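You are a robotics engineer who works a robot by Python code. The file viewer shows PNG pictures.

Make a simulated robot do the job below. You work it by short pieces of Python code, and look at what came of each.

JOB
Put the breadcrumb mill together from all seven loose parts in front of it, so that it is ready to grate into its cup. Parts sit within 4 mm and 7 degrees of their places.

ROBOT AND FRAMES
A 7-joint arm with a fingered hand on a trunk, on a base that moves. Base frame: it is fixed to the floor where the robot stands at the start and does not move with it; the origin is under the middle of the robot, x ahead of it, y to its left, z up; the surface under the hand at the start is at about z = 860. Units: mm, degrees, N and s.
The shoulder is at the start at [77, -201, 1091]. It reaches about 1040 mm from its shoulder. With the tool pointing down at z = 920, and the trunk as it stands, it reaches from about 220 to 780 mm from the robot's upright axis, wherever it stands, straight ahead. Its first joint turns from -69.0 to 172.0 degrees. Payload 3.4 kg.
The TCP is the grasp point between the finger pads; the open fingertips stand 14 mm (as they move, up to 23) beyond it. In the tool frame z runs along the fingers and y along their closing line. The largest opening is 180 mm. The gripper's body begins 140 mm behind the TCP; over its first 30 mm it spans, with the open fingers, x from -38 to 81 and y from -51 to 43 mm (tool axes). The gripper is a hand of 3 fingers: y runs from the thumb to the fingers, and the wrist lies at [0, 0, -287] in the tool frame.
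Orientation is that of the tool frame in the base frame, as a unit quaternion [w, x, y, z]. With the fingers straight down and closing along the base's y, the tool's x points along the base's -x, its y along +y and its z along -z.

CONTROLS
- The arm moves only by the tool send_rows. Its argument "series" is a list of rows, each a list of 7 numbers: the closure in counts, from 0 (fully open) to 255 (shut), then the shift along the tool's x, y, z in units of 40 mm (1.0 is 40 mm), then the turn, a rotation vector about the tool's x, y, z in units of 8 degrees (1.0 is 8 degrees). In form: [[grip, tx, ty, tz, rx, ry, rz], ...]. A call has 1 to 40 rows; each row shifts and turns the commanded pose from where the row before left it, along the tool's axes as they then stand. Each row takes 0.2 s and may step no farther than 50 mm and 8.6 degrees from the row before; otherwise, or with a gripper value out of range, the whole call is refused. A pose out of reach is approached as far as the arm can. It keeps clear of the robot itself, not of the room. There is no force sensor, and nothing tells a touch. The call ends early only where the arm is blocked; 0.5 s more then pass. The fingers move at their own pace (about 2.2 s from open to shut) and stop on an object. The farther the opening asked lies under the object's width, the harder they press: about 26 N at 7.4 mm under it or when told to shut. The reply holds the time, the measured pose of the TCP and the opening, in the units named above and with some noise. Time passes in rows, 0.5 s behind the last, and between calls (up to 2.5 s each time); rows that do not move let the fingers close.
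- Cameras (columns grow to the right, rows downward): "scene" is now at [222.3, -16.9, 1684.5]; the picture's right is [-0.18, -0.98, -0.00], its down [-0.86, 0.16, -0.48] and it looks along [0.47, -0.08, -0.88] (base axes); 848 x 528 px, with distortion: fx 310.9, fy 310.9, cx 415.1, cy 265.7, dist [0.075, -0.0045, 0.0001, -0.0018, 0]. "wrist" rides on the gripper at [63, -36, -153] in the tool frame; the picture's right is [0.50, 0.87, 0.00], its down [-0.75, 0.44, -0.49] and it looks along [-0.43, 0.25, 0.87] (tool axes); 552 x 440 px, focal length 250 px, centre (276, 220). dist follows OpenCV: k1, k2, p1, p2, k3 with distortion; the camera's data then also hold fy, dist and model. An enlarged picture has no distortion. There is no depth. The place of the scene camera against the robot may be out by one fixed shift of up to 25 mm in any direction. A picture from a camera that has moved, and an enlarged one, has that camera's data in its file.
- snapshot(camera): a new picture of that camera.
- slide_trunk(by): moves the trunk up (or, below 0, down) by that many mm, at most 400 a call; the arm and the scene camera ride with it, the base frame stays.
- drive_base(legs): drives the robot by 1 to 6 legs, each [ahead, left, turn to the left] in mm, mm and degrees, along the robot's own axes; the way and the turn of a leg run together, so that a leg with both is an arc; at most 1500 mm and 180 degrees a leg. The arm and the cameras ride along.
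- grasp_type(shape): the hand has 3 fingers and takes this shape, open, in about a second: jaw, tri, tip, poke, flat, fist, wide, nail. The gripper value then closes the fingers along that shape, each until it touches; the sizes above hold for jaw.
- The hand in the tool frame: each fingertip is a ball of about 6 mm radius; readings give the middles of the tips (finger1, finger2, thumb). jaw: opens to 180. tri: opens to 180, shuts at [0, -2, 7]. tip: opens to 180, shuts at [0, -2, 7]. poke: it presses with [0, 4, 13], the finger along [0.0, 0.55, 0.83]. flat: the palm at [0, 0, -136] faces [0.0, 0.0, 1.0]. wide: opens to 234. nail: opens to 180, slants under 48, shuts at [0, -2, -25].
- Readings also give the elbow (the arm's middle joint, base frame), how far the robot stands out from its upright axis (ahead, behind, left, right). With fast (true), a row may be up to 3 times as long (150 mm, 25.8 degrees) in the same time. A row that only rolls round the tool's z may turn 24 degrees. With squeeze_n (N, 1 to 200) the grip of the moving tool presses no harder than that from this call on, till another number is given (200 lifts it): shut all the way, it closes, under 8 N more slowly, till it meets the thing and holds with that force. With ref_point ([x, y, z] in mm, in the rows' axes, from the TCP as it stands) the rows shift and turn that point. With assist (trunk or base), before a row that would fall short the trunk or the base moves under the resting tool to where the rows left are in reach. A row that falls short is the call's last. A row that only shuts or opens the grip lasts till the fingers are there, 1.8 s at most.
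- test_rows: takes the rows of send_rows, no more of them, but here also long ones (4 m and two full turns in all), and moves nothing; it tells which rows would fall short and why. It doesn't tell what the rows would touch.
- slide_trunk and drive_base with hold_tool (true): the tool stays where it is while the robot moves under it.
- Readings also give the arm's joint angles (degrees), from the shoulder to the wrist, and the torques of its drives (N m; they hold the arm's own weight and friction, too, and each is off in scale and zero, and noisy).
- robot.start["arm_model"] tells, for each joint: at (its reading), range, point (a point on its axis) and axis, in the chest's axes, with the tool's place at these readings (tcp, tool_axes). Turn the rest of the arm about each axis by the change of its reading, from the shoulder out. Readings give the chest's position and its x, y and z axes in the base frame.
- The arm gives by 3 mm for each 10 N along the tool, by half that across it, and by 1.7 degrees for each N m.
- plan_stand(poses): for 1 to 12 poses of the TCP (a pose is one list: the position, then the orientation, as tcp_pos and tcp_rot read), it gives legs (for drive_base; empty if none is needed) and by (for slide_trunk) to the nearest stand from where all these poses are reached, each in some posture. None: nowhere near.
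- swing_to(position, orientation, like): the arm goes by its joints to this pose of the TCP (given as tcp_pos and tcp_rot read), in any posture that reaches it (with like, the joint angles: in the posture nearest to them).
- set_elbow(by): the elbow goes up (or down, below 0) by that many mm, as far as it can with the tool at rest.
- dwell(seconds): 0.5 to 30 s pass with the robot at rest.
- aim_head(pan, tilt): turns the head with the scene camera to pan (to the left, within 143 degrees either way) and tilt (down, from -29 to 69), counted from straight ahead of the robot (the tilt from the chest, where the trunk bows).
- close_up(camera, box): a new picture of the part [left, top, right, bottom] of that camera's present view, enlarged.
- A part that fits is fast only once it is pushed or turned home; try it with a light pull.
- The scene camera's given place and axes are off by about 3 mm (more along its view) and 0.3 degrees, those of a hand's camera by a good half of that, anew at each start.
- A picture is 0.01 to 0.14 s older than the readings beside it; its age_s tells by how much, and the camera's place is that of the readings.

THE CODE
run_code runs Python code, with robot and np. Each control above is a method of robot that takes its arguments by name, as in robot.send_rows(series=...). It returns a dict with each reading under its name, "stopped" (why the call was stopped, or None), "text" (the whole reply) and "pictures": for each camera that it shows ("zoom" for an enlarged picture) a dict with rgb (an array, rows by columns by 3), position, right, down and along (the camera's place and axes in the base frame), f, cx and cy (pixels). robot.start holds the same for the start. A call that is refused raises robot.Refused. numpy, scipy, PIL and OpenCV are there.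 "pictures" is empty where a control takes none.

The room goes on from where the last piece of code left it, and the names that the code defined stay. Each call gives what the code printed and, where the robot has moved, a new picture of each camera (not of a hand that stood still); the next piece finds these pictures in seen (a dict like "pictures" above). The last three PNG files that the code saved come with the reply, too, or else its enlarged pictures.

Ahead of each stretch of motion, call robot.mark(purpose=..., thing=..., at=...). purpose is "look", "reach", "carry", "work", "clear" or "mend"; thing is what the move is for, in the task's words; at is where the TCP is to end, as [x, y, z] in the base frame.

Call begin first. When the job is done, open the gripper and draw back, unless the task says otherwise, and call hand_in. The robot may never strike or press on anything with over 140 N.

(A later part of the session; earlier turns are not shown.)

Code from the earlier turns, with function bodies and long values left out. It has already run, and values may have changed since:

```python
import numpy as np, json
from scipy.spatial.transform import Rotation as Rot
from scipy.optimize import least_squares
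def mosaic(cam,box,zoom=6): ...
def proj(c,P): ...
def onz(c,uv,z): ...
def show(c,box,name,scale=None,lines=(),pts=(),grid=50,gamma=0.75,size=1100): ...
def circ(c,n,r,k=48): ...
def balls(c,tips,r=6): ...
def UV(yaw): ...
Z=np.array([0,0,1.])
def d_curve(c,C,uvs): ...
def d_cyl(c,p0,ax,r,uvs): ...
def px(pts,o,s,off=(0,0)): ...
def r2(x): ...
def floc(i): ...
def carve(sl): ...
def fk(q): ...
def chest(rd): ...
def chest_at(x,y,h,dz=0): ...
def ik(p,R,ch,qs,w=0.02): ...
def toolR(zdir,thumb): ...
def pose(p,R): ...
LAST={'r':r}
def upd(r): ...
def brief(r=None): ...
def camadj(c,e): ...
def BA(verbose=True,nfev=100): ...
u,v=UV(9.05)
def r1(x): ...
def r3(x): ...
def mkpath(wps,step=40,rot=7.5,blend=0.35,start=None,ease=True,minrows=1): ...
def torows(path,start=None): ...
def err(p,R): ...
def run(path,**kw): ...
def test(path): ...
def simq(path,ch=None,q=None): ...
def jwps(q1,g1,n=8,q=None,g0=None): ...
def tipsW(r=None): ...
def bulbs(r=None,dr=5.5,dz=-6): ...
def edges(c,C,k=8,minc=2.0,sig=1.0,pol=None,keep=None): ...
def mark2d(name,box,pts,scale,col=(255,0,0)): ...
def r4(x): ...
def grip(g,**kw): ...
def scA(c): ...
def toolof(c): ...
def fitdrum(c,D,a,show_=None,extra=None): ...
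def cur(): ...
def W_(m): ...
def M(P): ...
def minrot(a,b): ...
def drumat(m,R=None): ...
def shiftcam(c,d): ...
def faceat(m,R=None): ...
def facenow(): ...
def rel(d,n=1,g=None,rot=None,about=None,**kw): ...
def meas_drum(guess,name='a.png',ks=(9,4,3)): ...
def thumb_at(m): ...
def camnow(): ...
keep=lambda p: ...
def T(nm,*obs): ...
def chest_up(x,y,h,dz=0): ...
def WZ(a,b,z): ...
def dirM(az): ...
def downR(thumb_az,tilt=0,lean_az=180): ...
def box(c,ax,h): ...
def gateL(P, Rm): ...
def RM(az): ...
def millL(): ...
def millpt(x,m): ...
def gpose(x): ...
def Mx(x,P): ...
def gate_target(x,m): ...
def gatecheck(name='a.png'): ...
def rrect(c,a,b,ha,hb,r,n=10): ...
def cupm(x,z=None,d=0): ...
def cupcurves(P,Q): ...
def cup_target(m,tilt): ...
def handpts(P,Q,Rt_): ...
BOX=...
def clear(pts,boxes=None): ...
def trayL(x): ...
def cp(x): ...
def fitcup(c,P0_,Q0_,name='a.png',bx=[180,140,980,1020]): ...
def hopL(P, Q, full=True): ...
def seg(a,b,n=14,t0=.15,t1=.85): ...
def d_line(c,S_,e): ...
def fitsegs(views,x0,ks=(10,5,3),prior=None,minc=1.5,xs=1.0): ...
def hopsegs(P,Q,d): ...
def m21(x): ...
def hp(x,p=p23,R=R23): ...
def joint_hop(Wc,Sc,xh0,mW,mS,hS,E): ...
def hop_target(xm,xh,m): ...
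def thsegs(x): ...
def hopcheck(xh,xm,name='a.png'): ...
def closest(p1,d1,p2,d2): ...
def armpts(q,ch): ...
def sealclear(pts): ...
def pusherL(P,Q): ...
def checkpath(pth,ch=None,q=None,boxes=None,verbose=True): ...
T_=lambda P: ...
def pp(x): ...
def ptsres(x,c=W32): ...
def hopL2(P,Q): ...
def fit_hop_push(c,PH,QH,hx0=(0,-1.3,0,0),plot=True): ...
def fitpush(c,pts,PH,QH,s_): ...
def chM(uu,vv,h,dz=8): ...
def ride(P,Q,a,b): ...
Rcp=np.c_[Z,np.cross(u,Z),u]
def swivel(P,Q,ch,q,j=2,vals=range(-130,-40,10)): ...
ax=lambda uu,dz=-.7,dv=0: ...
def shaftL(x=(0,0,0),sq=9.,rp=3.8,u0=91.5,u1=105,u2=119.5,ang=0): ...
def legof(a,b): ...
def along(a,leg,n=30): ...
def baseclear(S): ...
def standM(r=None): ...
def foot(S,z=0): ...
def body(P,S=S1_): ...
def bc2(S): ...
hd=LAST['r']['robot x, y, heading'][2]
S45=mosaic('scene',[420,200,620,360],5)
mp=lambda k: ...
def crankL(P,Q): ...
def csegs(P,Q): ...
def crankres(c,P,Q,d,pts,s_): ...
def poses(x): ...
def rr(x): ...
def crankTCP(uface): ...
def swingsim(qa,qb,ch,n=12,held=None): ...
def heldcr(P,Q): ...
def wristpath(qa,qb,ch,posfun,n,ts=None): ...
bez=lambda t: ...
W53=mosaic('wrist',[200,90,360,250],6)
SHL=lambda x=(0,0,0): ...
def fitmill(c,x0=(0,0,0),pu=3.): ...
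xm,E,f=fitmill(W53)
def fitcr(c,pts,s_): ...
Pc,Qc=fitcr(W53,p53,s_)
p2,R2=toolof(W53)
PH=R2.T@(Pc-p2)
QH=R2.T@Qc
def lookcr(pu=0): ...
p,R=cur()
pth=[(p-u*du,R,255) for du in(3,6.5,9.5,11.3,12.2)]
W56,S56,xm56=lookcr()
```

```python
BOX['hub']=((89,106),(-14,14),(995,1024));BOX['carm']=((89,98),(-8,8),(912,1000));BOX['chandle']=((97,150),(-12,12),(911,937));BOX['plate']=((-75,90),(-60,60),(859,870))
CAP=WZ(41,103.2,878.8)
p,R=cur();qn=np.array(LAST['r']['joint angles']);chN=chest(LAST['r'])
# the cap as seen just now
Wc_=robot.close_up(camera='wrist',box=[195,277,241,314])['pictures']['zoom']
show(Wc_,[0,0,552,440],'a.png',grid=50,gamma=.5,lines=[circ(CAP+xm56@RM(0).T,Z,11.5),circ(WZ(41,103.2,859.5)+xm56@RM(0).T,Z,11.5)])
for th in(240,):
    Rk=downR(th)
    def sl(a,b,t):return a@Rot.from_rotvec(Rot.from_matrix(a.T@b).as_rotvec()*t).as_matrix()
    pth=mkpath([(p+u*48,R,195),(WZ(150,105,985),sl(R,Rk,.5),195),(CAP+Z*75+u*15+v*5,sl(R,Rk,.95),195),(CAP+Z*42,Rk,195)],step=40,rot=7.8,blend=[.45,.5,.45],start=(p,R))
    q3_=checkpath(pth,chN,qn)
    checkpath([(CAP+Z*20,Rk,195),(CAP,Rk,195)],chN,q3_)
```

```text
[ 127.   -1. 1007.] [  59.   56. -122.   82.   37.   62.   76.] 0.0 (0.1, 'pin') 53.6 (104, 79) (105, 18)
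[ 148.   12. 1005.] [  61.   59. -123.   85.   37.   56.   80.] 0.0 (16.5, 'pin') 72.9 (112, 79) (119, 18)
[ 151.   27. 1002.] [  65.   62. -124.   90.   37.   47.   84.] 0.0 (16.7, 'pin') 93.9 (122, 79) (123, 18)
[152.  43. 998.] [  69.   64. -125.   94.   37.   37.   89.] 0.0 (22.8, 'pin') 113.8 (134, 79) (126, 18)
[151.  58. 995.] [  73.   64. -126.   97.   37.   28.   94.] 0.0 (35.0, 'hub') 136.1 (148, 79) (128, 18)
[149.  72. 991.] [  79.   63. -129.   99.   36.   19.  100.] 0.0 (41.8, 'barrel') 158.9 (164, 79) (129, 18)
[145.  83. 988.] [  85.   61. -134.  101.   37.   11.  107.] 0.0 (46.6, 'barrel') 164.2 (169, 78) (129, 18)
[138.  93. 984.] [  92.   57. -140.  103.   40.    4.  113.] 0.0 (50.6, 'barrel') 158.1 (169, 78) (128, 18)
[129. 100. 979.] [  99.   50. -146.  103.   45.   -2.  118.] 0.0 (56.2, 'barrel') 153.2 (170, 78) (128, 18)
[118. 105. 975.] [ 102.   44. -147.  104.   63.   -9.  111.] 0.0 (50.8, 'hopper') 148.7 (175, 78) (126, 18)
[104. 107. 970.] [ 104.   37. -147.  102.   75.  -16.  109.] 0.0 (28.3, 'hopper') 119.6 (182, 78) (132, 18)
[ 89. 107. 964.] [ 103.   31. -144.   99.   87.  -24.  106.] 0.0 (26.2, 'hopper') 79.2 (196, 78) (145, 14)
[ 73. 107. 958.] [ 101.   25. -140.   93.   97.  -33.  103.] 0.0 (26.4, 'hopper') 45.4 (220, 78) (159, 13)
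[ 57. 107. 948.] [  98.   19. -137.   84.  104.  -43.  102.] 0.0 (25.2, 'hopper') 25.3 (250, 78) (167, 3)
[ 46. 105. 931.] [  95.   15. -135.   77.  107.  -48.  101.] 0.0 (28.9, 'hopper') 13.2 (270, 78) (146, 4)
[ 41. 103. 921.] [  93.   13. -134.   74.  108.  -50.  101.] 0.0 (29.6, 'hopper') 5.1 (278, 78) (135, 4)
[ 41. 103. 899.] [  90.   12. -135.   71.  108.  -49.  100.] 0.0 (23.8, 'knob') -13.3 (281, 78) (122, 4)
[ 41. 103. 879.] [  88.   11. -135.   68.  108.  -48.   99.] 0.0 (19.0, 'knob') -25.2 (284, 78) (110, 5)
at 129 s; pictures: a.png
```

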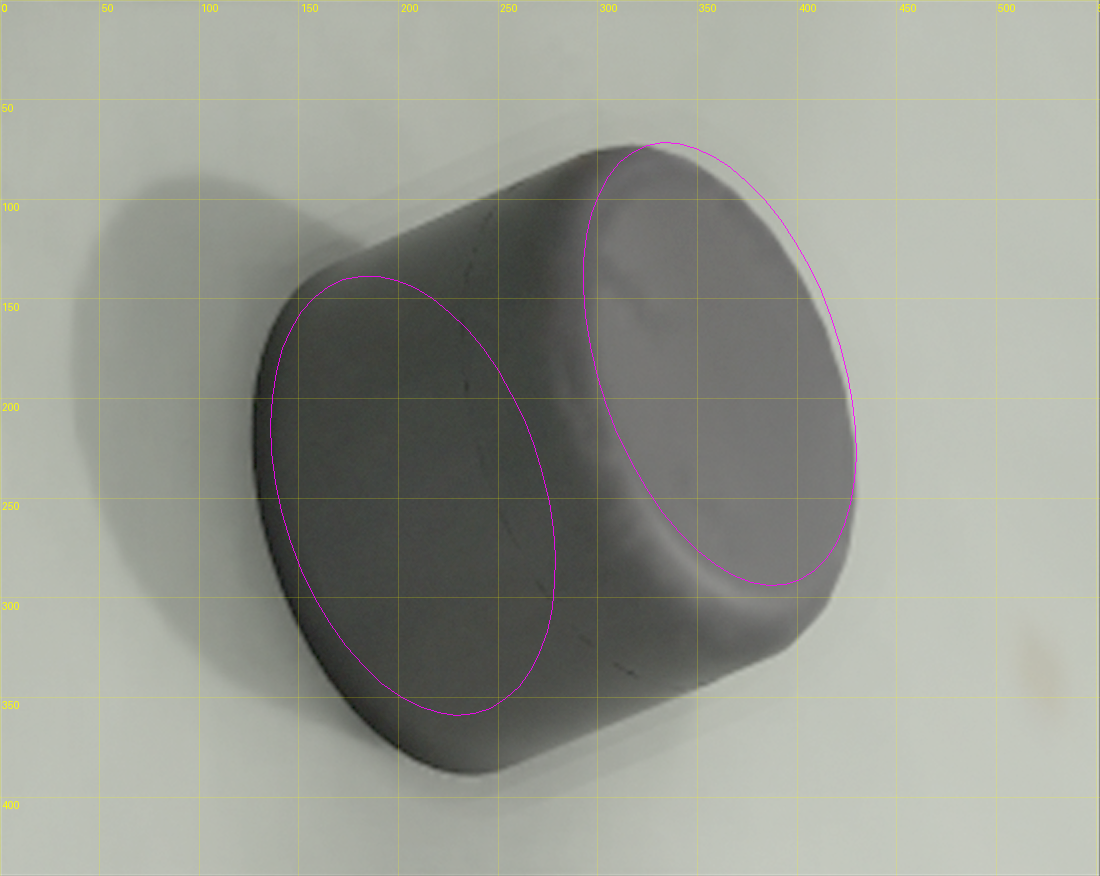

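```python
for th in(210,240):
  for laz in(45,70,90):
    for tl in(10,13,16):
        Rk=downR(th,tl,laz);o=[]
        for q3 in(-135,-110):
            q,e,_=ik(CAP-Z*2,Rk,chN,np.array([85,12,q3,65,95,-50,110.]),w=.2);ap=armpts(q,chN);o.append((clear(ap)[0],sealclear(ap)[0],round(e,1)))
        print(th,laz,tl,q.round(),o,clear(handpts(CAP-Z*2,Rk,27),{k:b for k,b in BOX.items()})[:2])
# the sign's corners
c=scA(S45);s_=1100/S45['rgb'].shape[1]
print(M(onz(c,np.array([326,556])/s_,859.5)).round())
```

```text
210 45 10 [  77.   18. -113.   61.  103.  -59.  117.] [(16.3, 95, np.float64(0.3)), (15.3, 86, np.float64(0.1))] (44.4, 'barrel')
210 45 13 [  76.   18. -110.   58.  106.  -60.  113.] [(29.8, 90, np.float64(0.6)), (28.6, 82, np.float64(0.3))] (50.7, 'barrel')
210 45 16 [  75.   18. -107.   55.  108.  -62.  109.] [(43.4, 84, np.float64(0.8)), (42.0, 76, np.float64(0.6))] (56.9, 'barrel')
210 70 10 [  76.   14. -111.   54.  104.  -65.  114.] [(28.8, 75, np.float64(0.7)), (25.8, 66, np.float64(0.5))] (51.4, 'barrel')
210 70 13 [  75.   12. -108.   48.  106.  -68.  109.] [(38.1, 62, np.float64(1.3)), (35.5, 54, np.float64(1.0))] (58.0, 'plate')
210 70 16 [  73.   10. -105.   40.  108.  -72.  104.] [(44.6, 46, np.float64(2.3)), (42.1, 39, np.float64(1.9))] (57.7, 'plate')
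210 90 10 [  76.   10. -112.   49.  104.  -68.  114.] [(27.8, 62, np.float64(1.1)), (24.9, 53, np.float64(0.8))] (53.3, 'barrel')
210 90 13 [  74.    7. -108.   40.  105.  -73.  108.] [(32.7, 44, np.float64(2.2)), (29.2, 36, np.float64(1.8))] (57.7, 'plate')
210 90 16 [  71.    3. -103.   30.  104.  -78.  102.] [(33.3, 25, np.float64(5.7)), (30.0, 19, np.float64(5.3))] (57.3, 'plate')
240 45 10 [  77.   19. -111.   62.  101.  -59.   88.] [(15.1, 93, np.float64(0.8)), (14.4, 85, np.float64(0.6))] (43.3, 'barrel')
240 45 13 [  75.   19. -108.   59.  104.  -61.   83.] [(28.5, 88, np.float64(1.1)), (27.6, 81, np.float64(0.8))] (47.5, 'plate')
240 45 16 [  74.   19. -105.   55.  106.  -63.   79.] [(42.0, 82, np.float64(1.3)), (41.0, 75, np.float64(1.1))] (47.6, 'plate')
240 70 10 [  76.   14. -110.   54.  103.  -65.   85.] [(27.6, 74, np.float64(1.3)), (24.9, 65, np.float64(1.0))] (46.9, 'plate')
240 70 13 [  74.   13. -107.   48.  105.  -69.   80.] [(37.0, 61, np.float64(1.8)), (34.6, 53, np.float64(1.6))] (46.8, 'plate')
240 70 16 [  72.   10. -103.   41.  106.  -72.   75.] [(44.0, 46, np.float64(2.8)), (41.6, 39, np.float64(2.5))] (46.7, 'plate')
240 90 10 [  75.   11. -110.   49.  102.  -69.   84.] [(26.7, 61, np.float64(1.6)), (23.9, 52, np.float64(1.4))] (46.6, 'plate')
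240 90 13 [  73.    8. -107.   41.  104.  -73.   79.] [(31.9, 44, np.float64(2.7)), (28.5, 36, np.float64(2.5))] (46.4, 'plate')
240 90 16 [  71.    4. -103.   31.  103.  -78.   73.] [(33.6, 26, np.float64(6.2)), (30.3, 19, np.float64(5.8))] (46.1, 'plate')
[ 230.  191. -151.]
at 129 s; pictures: none, as the robot has not moved
```

```python
BOX['sign']=((225,600),(185,255),(859,990));BOX['sign2']=((225,600),(245,350),(980,1170))
Rk=downR(240,13,55)
# tips' middle 9.5 mm under the cap's top
Pk=CAP-Z*9.0-Rk[:,2]*7
Ppre=Pk-Rk[:,2]*40
def evenpath(p0,R0,q0_,Pe,Re,qguess,ch,posfun,rot=7.6,w0=.5,ends=(.7,.35),g=255):
    qa,_,_=ik(p0,R0,ch,q0_);qb,e,_=ik(Pe,Re,ch,qguess)
    ts=np.linspace(0,1,81);fine=wristpath(qa,qb,ch,posfun,0,ts)
    d=np.r_[0,np.cumsum([max(np.degrees(Rot.from_matrix(a[1].T@b[1]).magnitude())/rot,np.linalg.norm(a[0]-b[0])/40) for a,b in zip(fine[:-1],fine[1:])])]
    n=int(np.ceil(d[-1]+(1-w0)+sum(1-e_ for e_ in ends)));w=np.ones(n);w[0]=w0
    if len(ends):w[-len(ends):]=ends
    wp=wristpath(qa,qb,ch,posfun,n,np.interp(np.cumsum(w)/w.sum()*d[-1],d,ts));o=[(a,b,g) for a,b,_ in wp];o[-1]=(Pe,Re,g);return o
def bezier(*Ps):
    from math import comb
    n=len(Ps)-1;return lambda t:sum(comb(n,i)*(1-t)**(n-i)*t**i*P for i,P in enumerate(Ps))
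p,R=cur()
pb=p+u*42
back=[(p+u*.0,R,195),(p+u*6,R,195),(p+u*22,R,195),(pb,R,195)]
go=evenpath(pb,R,qn,Ppre,Rk,np.array([80,15,-118,58,108,-60,83.]),chN,bezier(pb,WZ(200,15,1008),WZ(165,150,1010),Ppre-Rk[:,2]*70,Ppre),w0=.8,g=195)
pth=back+go
q3_=checkpath(pth,chN,qn);checkpath([(Pk,Rk,195)],chN,q3_)
rows=np.array(torows(pth,(p,R)));print((np.linalg.norm(rows[:,4:],axis=1)*8).round(1),(np.linalg.norm(rows[:,1:4],axis=1)*40).round(1))
```

```text
[ 106.   -1. 1007.] [  59.   54. -121.   83.   38.   59.   76.] 0.0 (-1.0, 'hub') 54.4 (105, 79) (94, 18)
[ 112.   -1. 1007.] [  59.   55. -121.   83.   38.   60.   76.] 0.0 (0.2, 'hub') 54.2 (104, 79) (96, 18)
[ 128.   -1. 1007.] [  59.   56. -122.   82.   37.   62.   76.] 0.0 (10.8, 'pin') 53.6 (104, 79) (105, 18)
[ 148.   -1. 1007.] [  59.   57. -123.   81.   36.   64.   77.] 0.0 (22.6, 'pin') 52.8 (105, 79) (116, 18)
[ 156.    3. 1008.] [  59.   60. -122.   87.   39.   58.   77.] 0.0 (26.7, 'pin') 58.4 (100, 79) (107, 18)
[ 163.   12. 1008.] [  60.   64. -121.   93.   43.   51.   78.] 0.0 (31.4, 'pin') 57.1 (99, 79) (99, 18)
[ 168.   25. 1008.] [  61.   67. -120.   98.   48.   42.   78.] 0.0 (34.6, 'pin') 69.9 (105, 79) (94, 18)
[ 169.   42. 1007.] [  63.   69. -118.  103.   53.   33.   79.] 0.0 (40.6, 'pin') 93.5 (118, 79) (92, 18)
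[ 164.   61. 1005.] [  65.   69. -115.  106.   58.   22.   81.] 0.0 (51.3, 'pin') 124.2 (138, 79) (93, 18)
[ 154.   80. 1002.] [  68.   68. -113.  107.   61.   11.   84.] 0.0 (56.3, 'barrel') 157.4 (147, 78) (98, 18)
[140.  96. 998.] [  76.   64. -118.  106.   63.    2.   89.] 0.0 (60.9, 'barrel') 184.3 (158, 78) (107, 18)
[124. 108. 991.] [  87.   57. -129.  105.   71.   -2.   90.] 0.0 (67.8, 'barrel') 159.9 (172, 78) (121, 18)
[108. 115. 984.] [  90.   52. -127.  102.   88.  -12.   81.] 0.0 (73.2, 'hopper') 138.2 (188, 78) (141, 18)
[ 93. 119. 975.] [  91.   46. -125.   98.   95.  -21.   79.] 0.0 (54.9, 'hopper') 119.7 (206, 78) (160, 15)
[ 79. 121. 966.] [  91.   40. -124.   92.  100.  -30.   79.] 0.0 (48.9, 'hopper') 95.3 (225, 78) (169, 13)
[ 67. 120. 955.] [  90.   34. -122.   85.  105.  -38.   79.] 0.0 (56.4, 'hopper') 70.2 (246, 78) (176, 12)
[ 57. 118. 942.] [  89.   28. -121.   77.  109.  -46.   79.] 0.0 (59.0, 'hopper') 54.6 (270, 78) (157, 3)
[ 51. 115. 930.] [  86.   22. -120.   68.  113.  -54.   79.] 0.0 (62.6, 'hopper') 51.9 (294, 78) (132, 4)
[ 48. 113. 920.] [  84.   18. -119.   61.  115.  -59.   80.] 0.0 (67.7, 'hopper') 56.7 (310, 78) (114, 4)
[ 47. 112. 916.] [  83.   16. -118.   57.  116.  -62.   80.] 0.0 (69.7, 'plate') 60.0 (318, 78) (104, 5)
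[ 42. 104. 877.] [  79.   14. -118.   52.  116.  -60.   78.] 0.0 (48.6, 'plate') 39.3 (317, 78) (76, 8)
[0.  0.  0.  0.  5.9 7.4 7.4 7.4 7.4 7.4 7.4 7.4 7.4 7.4 7.4 7.4 7.4 7.4 5.2 2.6] [ 0.   6.  16.  20.   8.8 11.7 13.8 16.9 20.2 22.  21.9 20.6 19.2 18.  17.  16.3 15.6 14.8  9.9  4.8]
at 129 s; pictures: none, as the robot has not moved
```

```python
robot.mark(purpose='clear',thing='crank',at=[float(a) for a in pb])
r=run([(p+u*.3,R,195),(p+u*6,R,195),(p+u*22,R,195),(p+u*37,R,195),(pb,R,195)])
W57=mosaic('wrist',[150,100,350,290],5);S57=robot.close_up(camera='scene',box=[405,280,490,345])['pictures']['zoom'];S57['head']=hd
xm57,E,f=fitmill(W57,xm);print(xm57)
Pc0=ax(105.3+xm57[0],-.7+xm57[2],xm57[1])
show(W57,[0,0,1000,950],'a.png',grid=100,gamma=.6)
show(W57,[0,0,1000,950],'b.png',grid=0,gamma=.6,lines=SHL(xm57+[-2,0,0])[:-1]+[(l,(0,255,255,255)) for l in crankL(Pc0,Rcp)])
cs=scA(S57);cs=shiftcam(cs,np.array([268,127])/3.9286+[300,180]-proj(cs,ax(88+xm57[0],xm57[2]+34*.5,xm57[1]+34*.866))[0])
show(cs,[300,180,580,460],'c.png',grid=0,gamma=.7,lines=SHL(xm57+[-2,0,0])[:-1]+[(l,(0,255,255,255)) for l in crankL(Pc0,Rcp)])
```

```text
5 rows; err pos(u,v,z) [1.05 0.05 1.6 ] rot(u,v,z) [-0.06  0.06 -0.06]
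t 131.4 tcp [667.1, 131.7, 1008.4] [0.692, 0.236, -0.668, -0.138] w 41.1 
 tips [[23.8, 14.3, 8.2], [-24.7, 14.3, 7.0], [0.0, -26.8, 7.1]] 
 q [59.8, 57.7, -123.6, 82.6, 36.8, 63.4, 76.2] tau [21.01, 4.4, 6.28, 1.13, -0.12, 0.67, -0.07] 
 elbow [1103.8, 11.0, 1303.0] base [740.9, -402.5, 116.4] chest [747.8, -401.7, 1434.6] [-541.0, 2.0]
[ 2.92 -1.02  1.07]
at 131 s; pictures: scene, wrist, a.png, b.png, c.png
```

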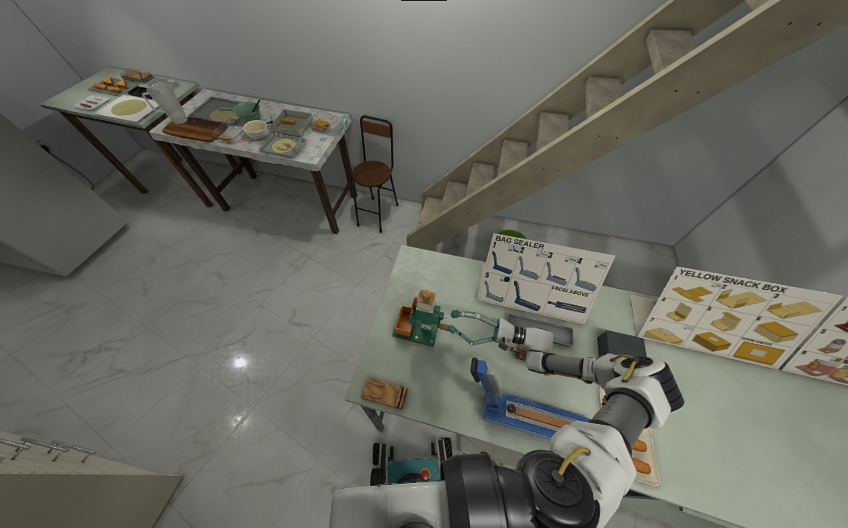

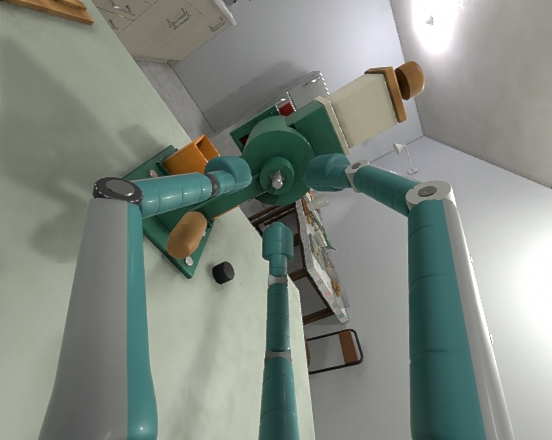

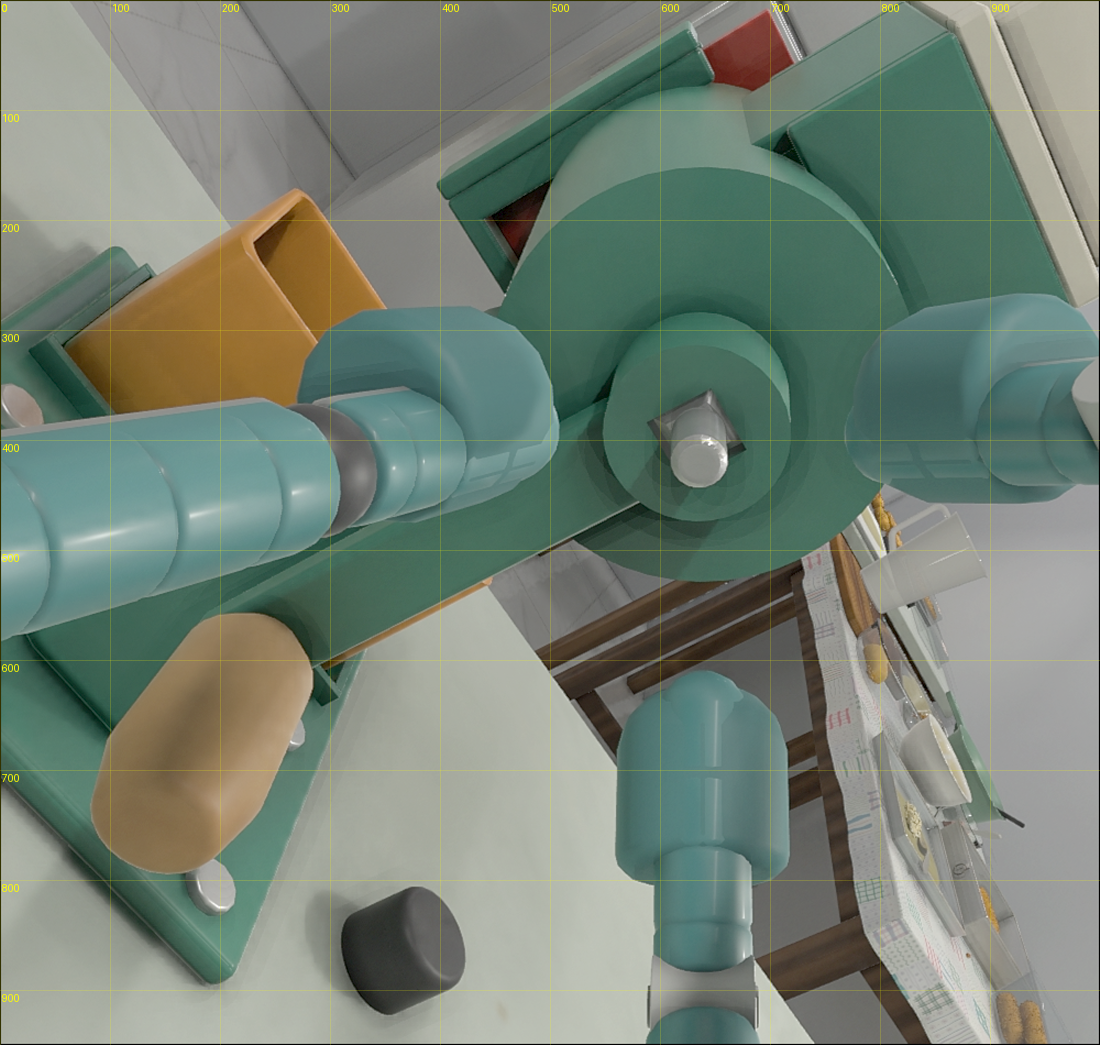

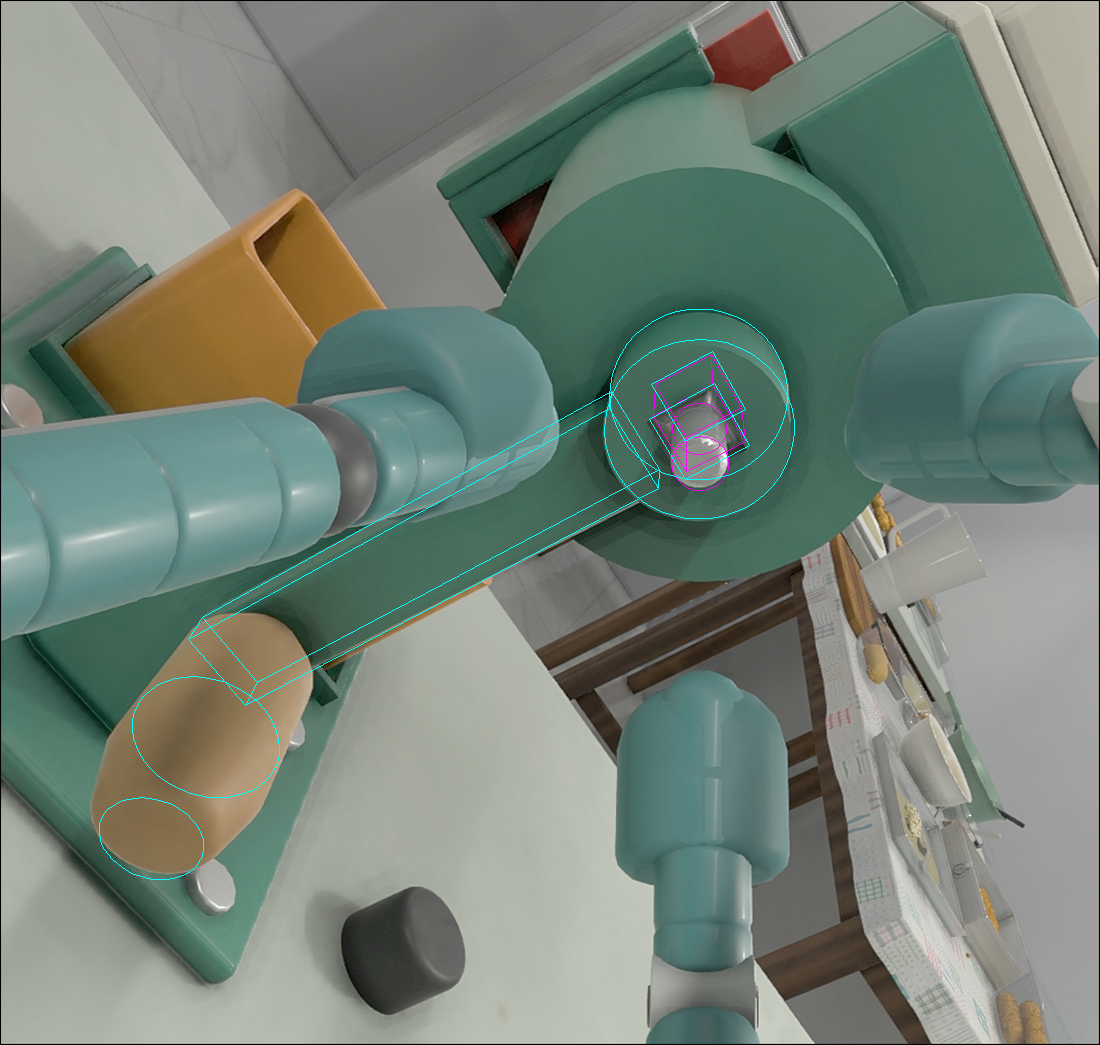

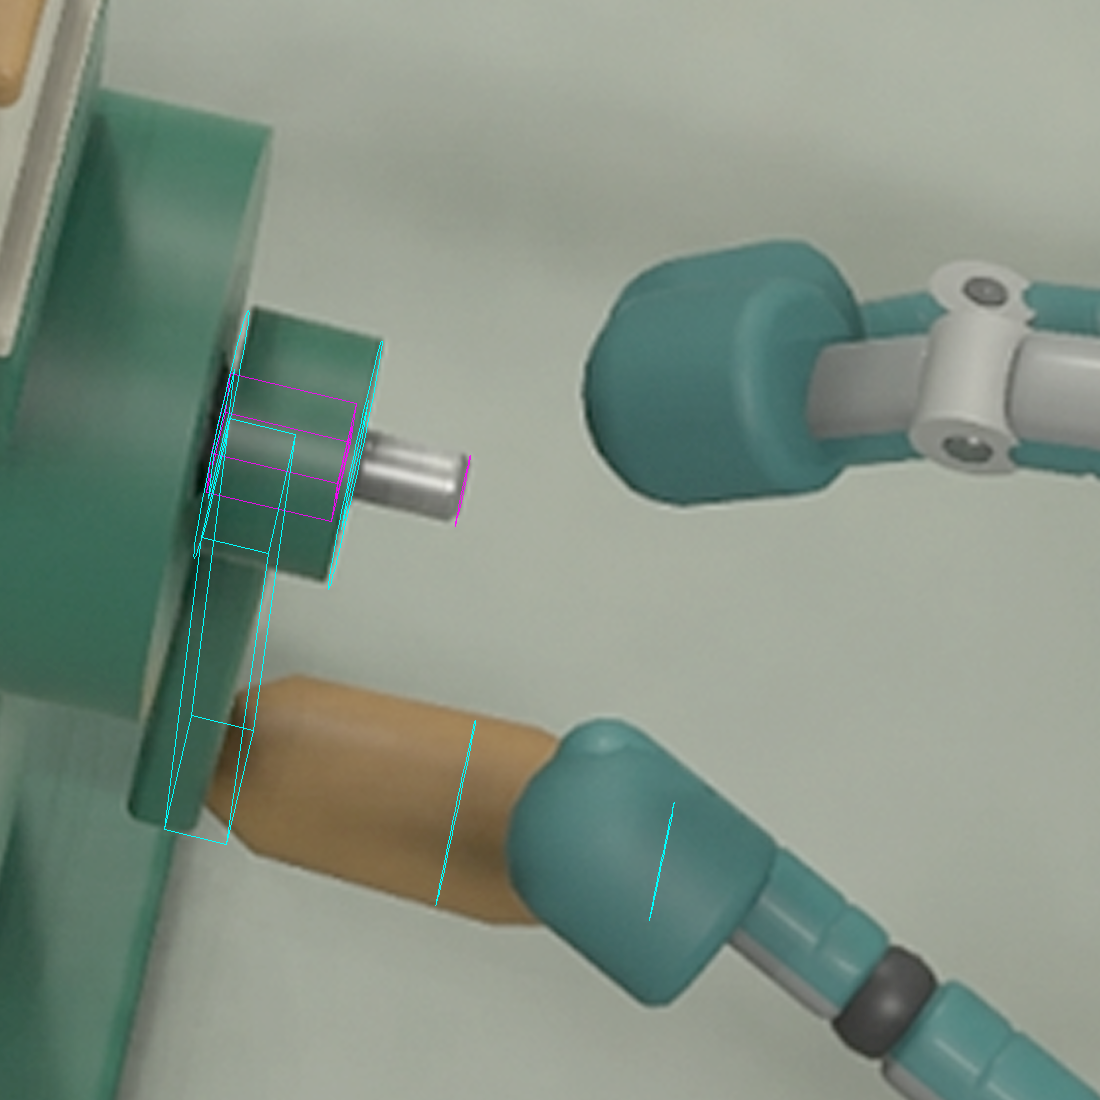

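```python
p,R=cur();qn=np.array(LAST['r']['joint angles']);chN=chest(LAST['r'])
go=evenpath(p,R,qn,Ppre,Rk,np.array([80,15,-118,58,108,-60,83.]),chN,bezier(p,WZ(185,25,1008),WZ(165,150,1010),Ppre-Rk[:,2]*70,Ppre),w0=.55,g=195)
checkpath(go,chN,qn)
rows=np.array(torows(go));t_=robot.test_rows(series=rows.tolist())['text'];print(t_)
assert 'every row is in reach' in t_ and np.linalg.norm(rows[:,4:],axis=1).max()*8<8.55
robot.mark(purpose='reach',thing='cap',at=[float(a) for a in Pk])
r=run(go)
W58=mosaic('wrist',[215,120,345,260],6)
def capL(P,n,r=13,h=19.3): return [circ(P-n*2,n,r),circ(P,n,r-2),circ(P-n*h,n,r)]
show(W58,[0,0,780,840],'a.png',grid=100,gamma=.55,lines=capL(CAP,Z))
ap=armpts(np.array(LAST['r']['joint angles']),chest(LAST['r']));print(clear(ap),sealclear(ap))
S58=mosaic('scene',[380,240,520,350],6);S58['head']=hd
show(S58,[0,0,S58['rgb'].shape[1],S58['rgb'].shape[0]],'b.png',grid=0,gamma=.7)
```

```text
[ 153.    3. 1009.] [  60.   59. -123.   85.   39.   60.   77.] 0.0 (25.6, 'pin') 62.5 (102, 79) (110, 18)
[ 159.   13. 1009.] [  61.   63. -122.   92.   43.   53.   77.] 0.0 (28.4, 'pin') 59.6 (101, 79) (100, 18)
[ 163.   26. 1008.] [  62.   66. -121.   97.   48.   44.   78.] 0.0 (30.8, 'pin') 70.7 (107, 79) (95, 18)
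[ 163.   44. 1008.] [  64.   68. -119.  102.   53.   34.   79.] 0.0 (37.8, 'pin') 93.1 (120, 79) (92, 18)
[ 159.   63. 1006.] [  66.   68. -117.  105.   58.   23.   80.] 0.0 (49.6, 'hub') 123.1 (140, 79) (93, 18)
[ 150.   82. 1003.] [  69.   67. -114.  106.   61.   12.   83.] 0.0 (54.4, 'barrel') 156.3 (147, 78) (98, 18)
[138.  98. 998.] [  75.   64. -118.  106.   63.    3.   88.] 0.0 (60.6, 'barrel') 183.6 (158, 78) (108, 18)
[123. 109. 992.] [  87.   58. -128.  104.   71.   -2.   90.] 0.0 (68.1, 'barrel') 159.8 (172, 78) (121, 18)
[108. 116. 985.] [  90.   52. -127.  102.   87.  -12.   81.] 0.0 (73.7, 'hopper') 138.5 (188, 78) (140, 18)
[ 93. 120. 976.] [  91.   47. -125.   98.   94.  -21.   79.] 0.0 (55.4, 'hopper') 120.1 (206, 78) (160, 15)
[ 79. 121. 966.] [  91.   41. -124.   92.  100.  -30.   79.] 0.0 (48.9, 'hopper') 96.4 (224, 78) (169, 13)
[ 67. 120. 955.] [  90.   34. -122.   86.  105.  -38.   79.] 0.0 (56.0, 'hopper') 70.9 (246, 78) (176, 12)
[ 57. 118. 943.] [  89.   28. -121.   78.  109.  -46.   79.] 0.0 (59.0, 'hopper') 54.9 (269, 78) (158, 3)
[ 51. 115. 930.] [  86.   22. -120.   68.  113.  -54.   80.] 0.0 (62.5, 'hopper') 51.9 (294, 78) (133, 4)
[ 48. 113. 920.] [  84.   18. -119.   61.  115.  -59.   80.] 0.0 (67.7, 'hopper') 56.7 (310, 78) (114, 4)
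[ 47. 112. 916.] [  83.   16. -118.   57.  116.  -62.   80.] 0.0 (69.7, 'plate') 60.1 (318, 78) (104, 5)
every row is in reach
fingertips at the last pose, as now bent (base frame): [[533.0, 244.0, 905.0], [577.0, 227.0, 905.0], [540.0, 199.0, 915.0]]
16 rows; err pos(u,v,z) [-1.26 -0.85 -0.98] rot(u,v,z) [0.02 0.28 0.18]
t 135.4 tcp [549.1, 223.9, 913.6] [-0.033, 0.179, 0.977, -0.109] w 41.1 
 tips [[23.8, 14.3, 8.2], [-24.7, 14.3, 7.0], [0.0, -26.8, 7.1]] 
 q [86.5, 16.3, -123.2, 60.1, 120.7, -58.9, 80.0] tau [38.93, -1.36, 6.37, -2.78, -0.43, 0.02, -0.06] 
 elbow [818.2, 73.5, 1389.2] base [740.9, -402.5, 116.4] chest [743.2, -400.5, 1427.9] [-541.0, 2.0]
(57.5, 'knob', 18) (111, 4)
at 135 s; pictures: scene, wrist, a.png, b.png
```

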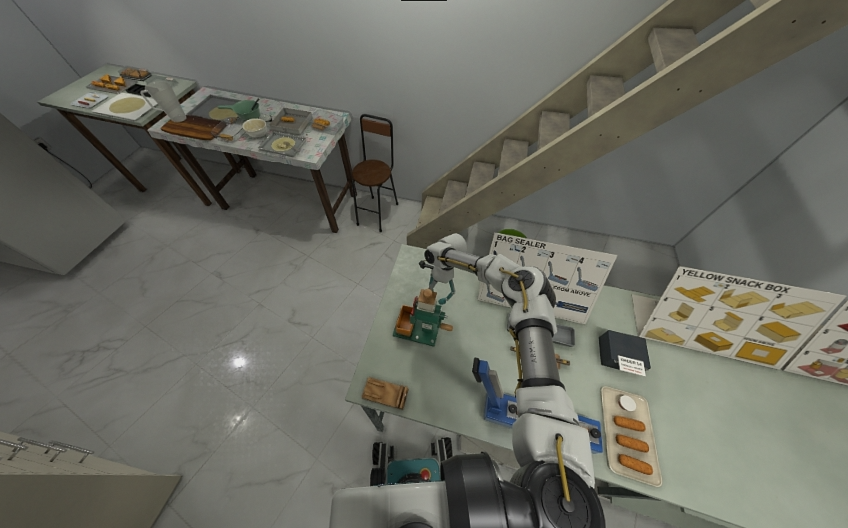

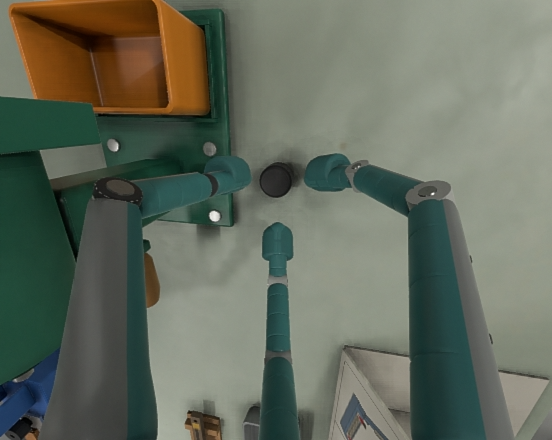

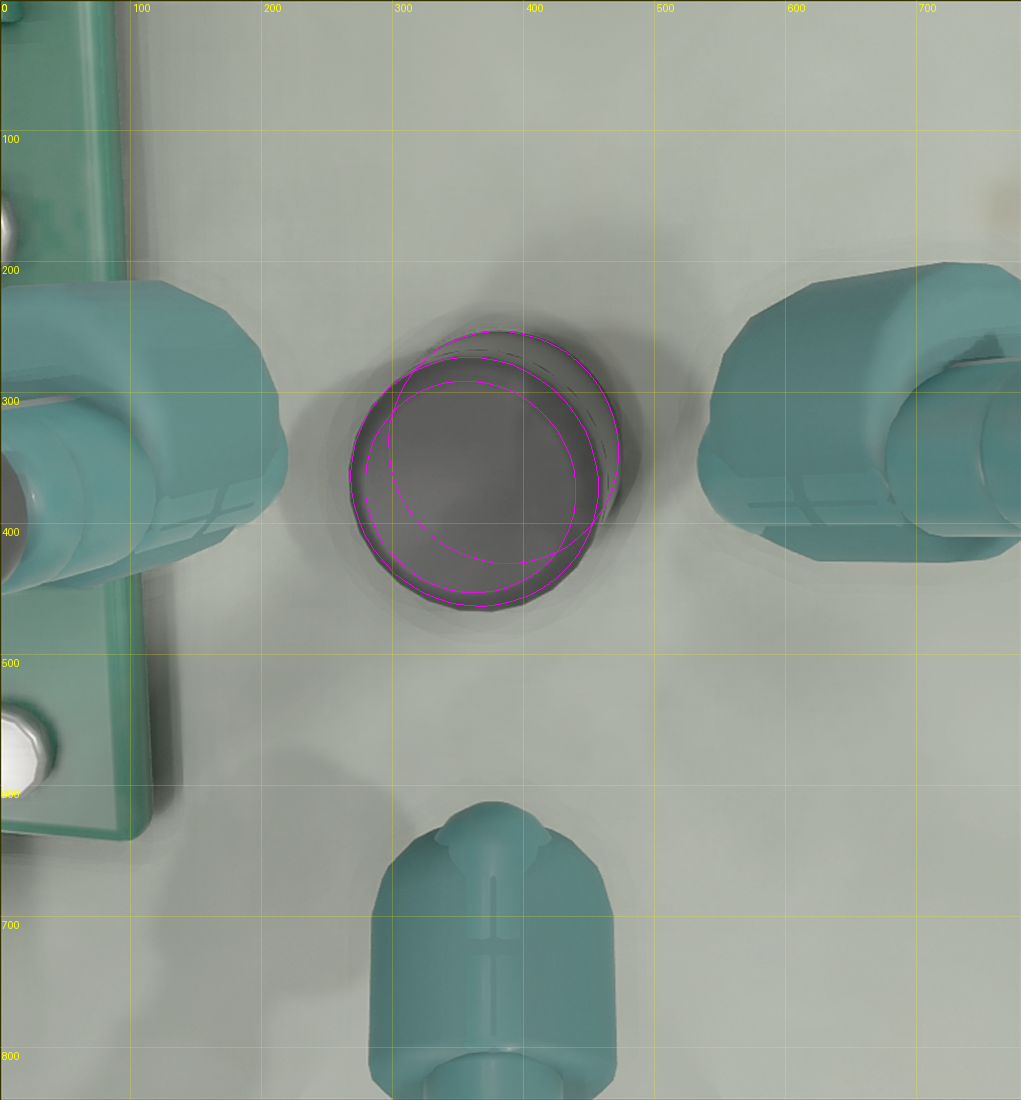

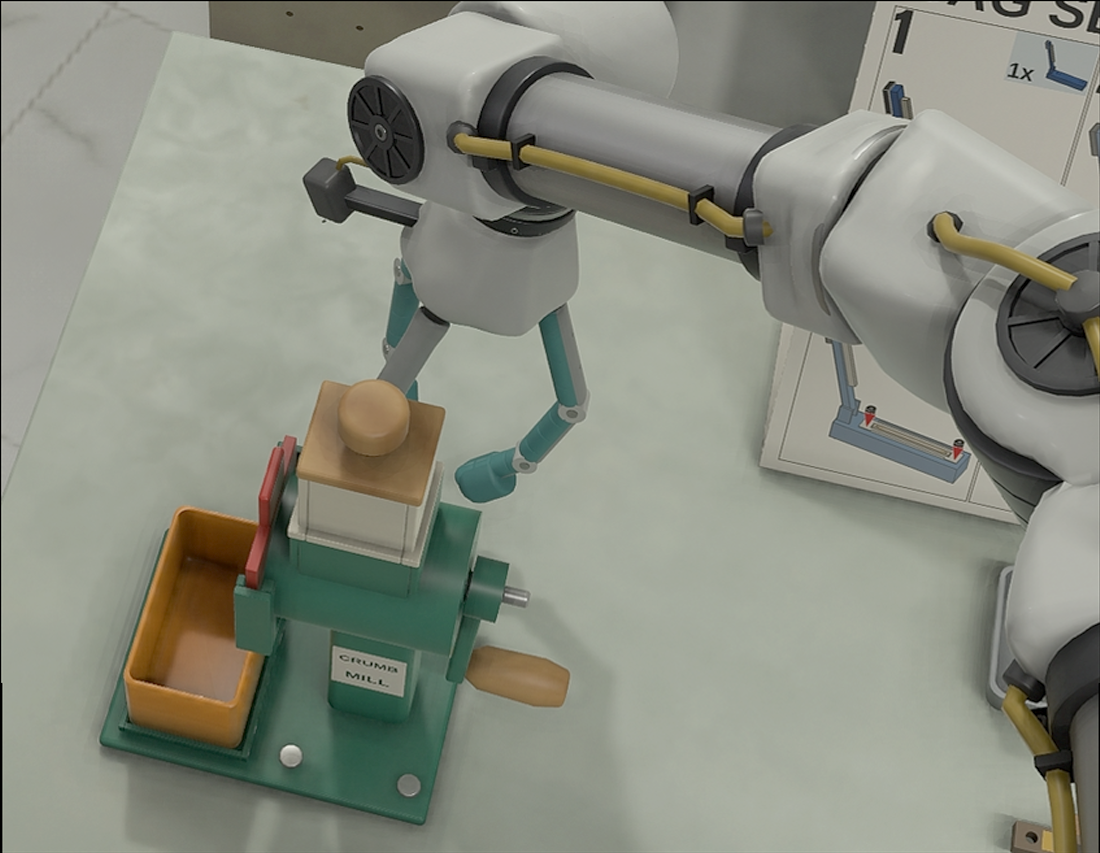

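```python
c=scA(S58);s_=1100/S58['rgb'].shape[1];c=shiftcam(c,np.array([374,413])/s_-proj(c,WZ(40,0,1153))[0])
ap=armpts(np.array(LAST['r']['joint angles']),chest(LAST['r']));print('w5',np.r_[M(ap[18,:3])[:2],ap[18,2]].round(),'disc',M(onz(c,np.array([380,130])/s_,ap[18,2]+8))[:2].round())
p,R=cur()
Pk=CAP+u*.3+v*.2-Z*9.8-Rk@[.3,1.3,7]
pth=mkpath([(Pk,Rk,198)],step=15,minrows=4)
checkpath(pth)
dv=M(onz(c,np.array([380,130])/s_,ap[18,2]+8))[1]-8
assert dv>40
r=run(pth+[(Pk,Rk,198),(Pk,Rk,255)],squeeze_n=16)
W59=mosaic('wrist',[215,140,345,260],6)
show(W59,[0,0,780,720],'a.png',grid=100,gamma=.55,lines=capL(CAP,Z))
```

```text
w5 [  42.  112. 1212.] disc [19. 92.]
[ 45. 110. 909.] [  85.   16. -123.   58.  121.  -59.   79.] 0.0 (64.2, 'plate') 55.4 (317, 78) (104, 4)
[ 44. 108. 898.] [  84.   15. -123.   57.  121.  -59.   79.] 0.0 (57.0, 'plate') 49.2 (317, 78) (98, 4)
[ 43. 105. 887.] [  83.   14. -123.   56.  120.  -58.   79.] 0.0 (51.1, 'plate') 43.8 (317, 78) (91, 5)
[ 42. 104. 879.] [  82.   14. -123.   55.  120.  -58.   78.] 0.0 (48.1, 'plate') 40.8 (316, 78) (87, 5)
[ 42. 103. 876.] [  82.   14. -123.   55.  120.  -58.   78.] 0.0 (46.9, 'plate') 39.7 (316, 78) (84, 5)
7 rows; err pos(u,v,z) [-0.45  0.79  1.9 ] rot(u,v,z) [ 0.13 -0.21  0.18]
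t 138.1 tcp [547.6, 217.1, 877.0] [-0.029, 0.179, 0.978, -0.107] w 24.2 
 tips [[12.9, 7.2, 7.8], [-16.1, 9.8, 6.7], [0.1, -15.3, 6.0]] 
 q [82.2, 14.1, -122.6, 56.0, 118.9, -57.8, 79.4] tau [38.18, -1.03, 5.85, -2.36, -0.2, -0.12, -0.14] 
 elbow [806.2, 65.8, 1360.5] base [740.9, -402.5, 116.4] chest [743.5, -400.9, 1428.0] [-535.0, 8.0]
at 138 s; pictures: scene, wrist, a.png
```

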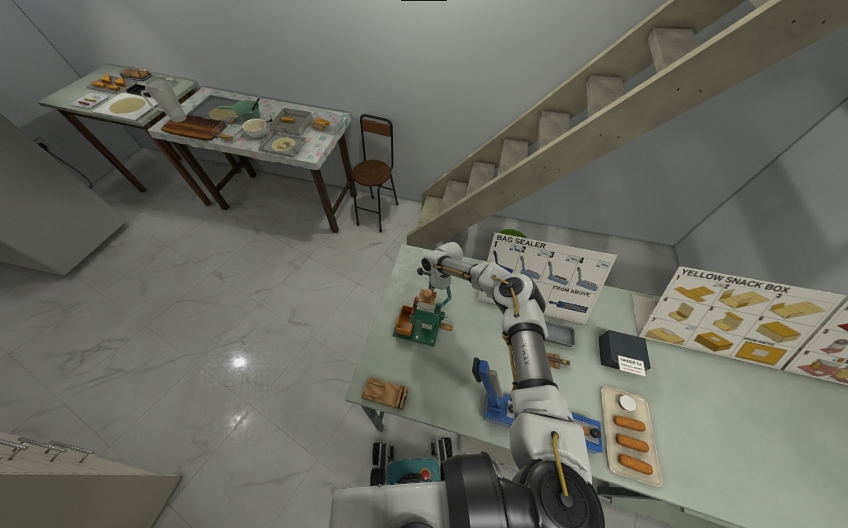

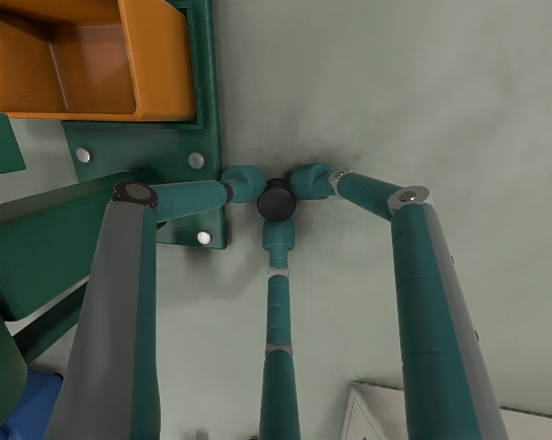

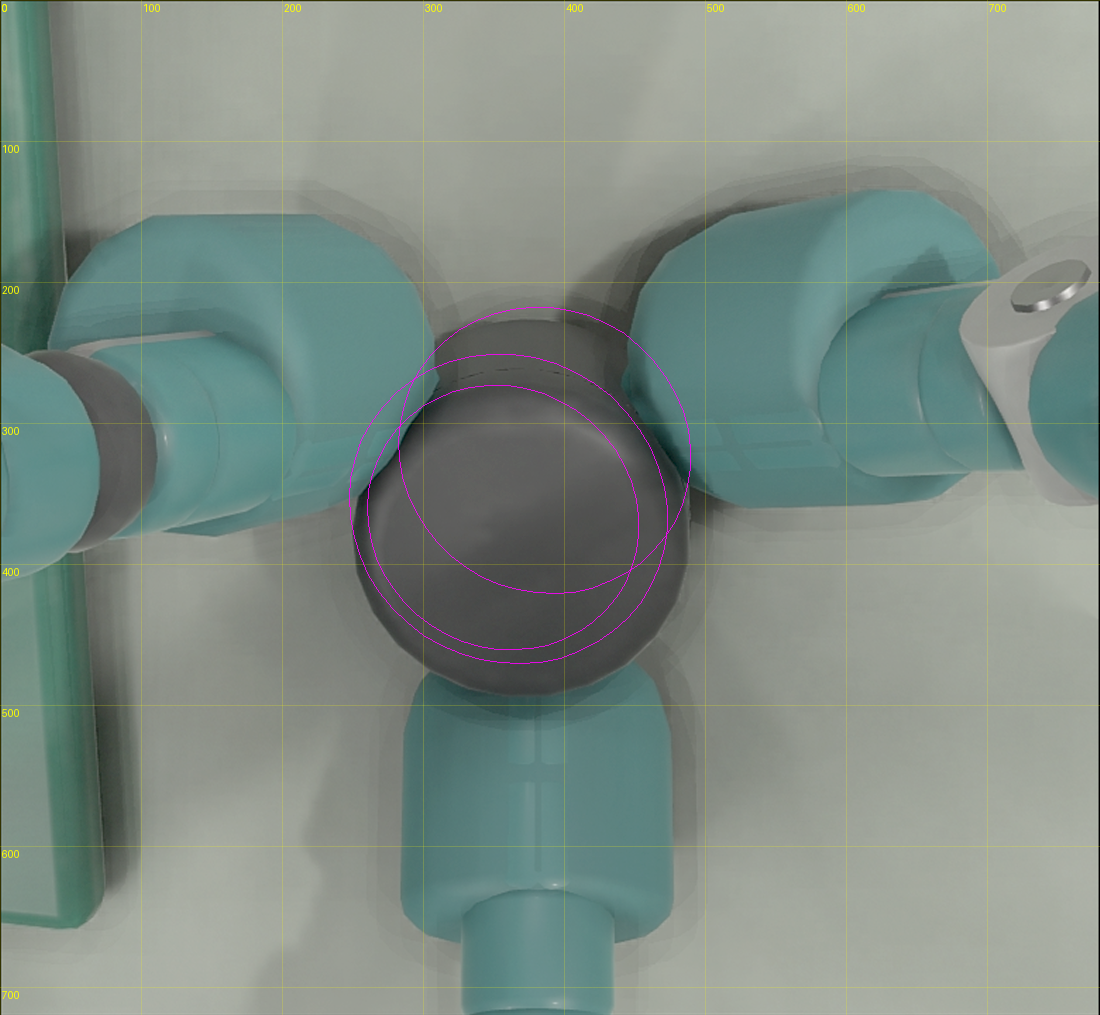

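```python
from scipy.spatial import ConvexHull
def capsil(c,P,n,d):
    r_,h,rr_=d;pts=[circ(P-n*h,n,r_,72)]+[circ(P-n*rr_*(1-np.sin(a)),n,r_-rr_*(1-np.cos(a)),72) for a in np.radians([0,30,60,90])]
    X=np.vstack(pts);q=proj(c,X);H=ConvexHull(q);i=np.r_[H.vertices,H.vertices[0]];return X[i]
pW=np.array([(252,440),(262,360),(300,287),(400,233),(500,190),(580,156),(630,145),(690,163),(760,222),(820,315),(850,410),(857,490),(835,590),(790,645),(700,686),(600,728),(520,762),(470,775),(410,755),(340,690),(285,590),(258,500)])/(1100/552)
p58=np.array([(348,480),(365,422),(400,380),(440,345),(500,330),(560,348),(605,398),(620,450),(614,500),(597,540),(560,584),(485,611),(420,597),(370,552)])/(1100/840)
def rr(x):
    return np.r_[d_curve(Wc_,capsil(Wc_,WZ(x[0],x[1],859.5+x[5]),Z,x[4:7]),pW),d_curve(W58,capsil(W58,WZ(x[2],x[3],859.5+x[5]),Z,x[4:7]),p58)]
s=least_squares(rr,[41,103,41,103,13.2,19.3,2.]);print(s.x.round(2),s.fun.round(1));KD=s.x[4:7]
show(W59,[200,180,540,540],'a.png',grid=50,gamma=.45)
show(W58,[220,200,520,500],'b.png',grid=50,gamma=.45)
S59=robot.close_up(camera='scene',box=[405,270,490,335])['pictures']['zoom']
```

```text
[ 40.99 104.24  41.53 103.13  13.52  18.78   2.87] [-0.7 -0.  -0.  -0.7 -0.2  0.4 -0.6  0.5  1.4 -0.1 -0.5 -0.7 -0.6 -0.6  0.7  0.3 -0.1 -0.6  0.1  0.4  0.6 -0.4 -0.6  2.   1.4 -1.7 -1.3 -0.3  1.8
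  1.7  0.1 -2.1  0.   0.8  0.3 -0.1]
at 138 s; pictures: a.png, b.png
```

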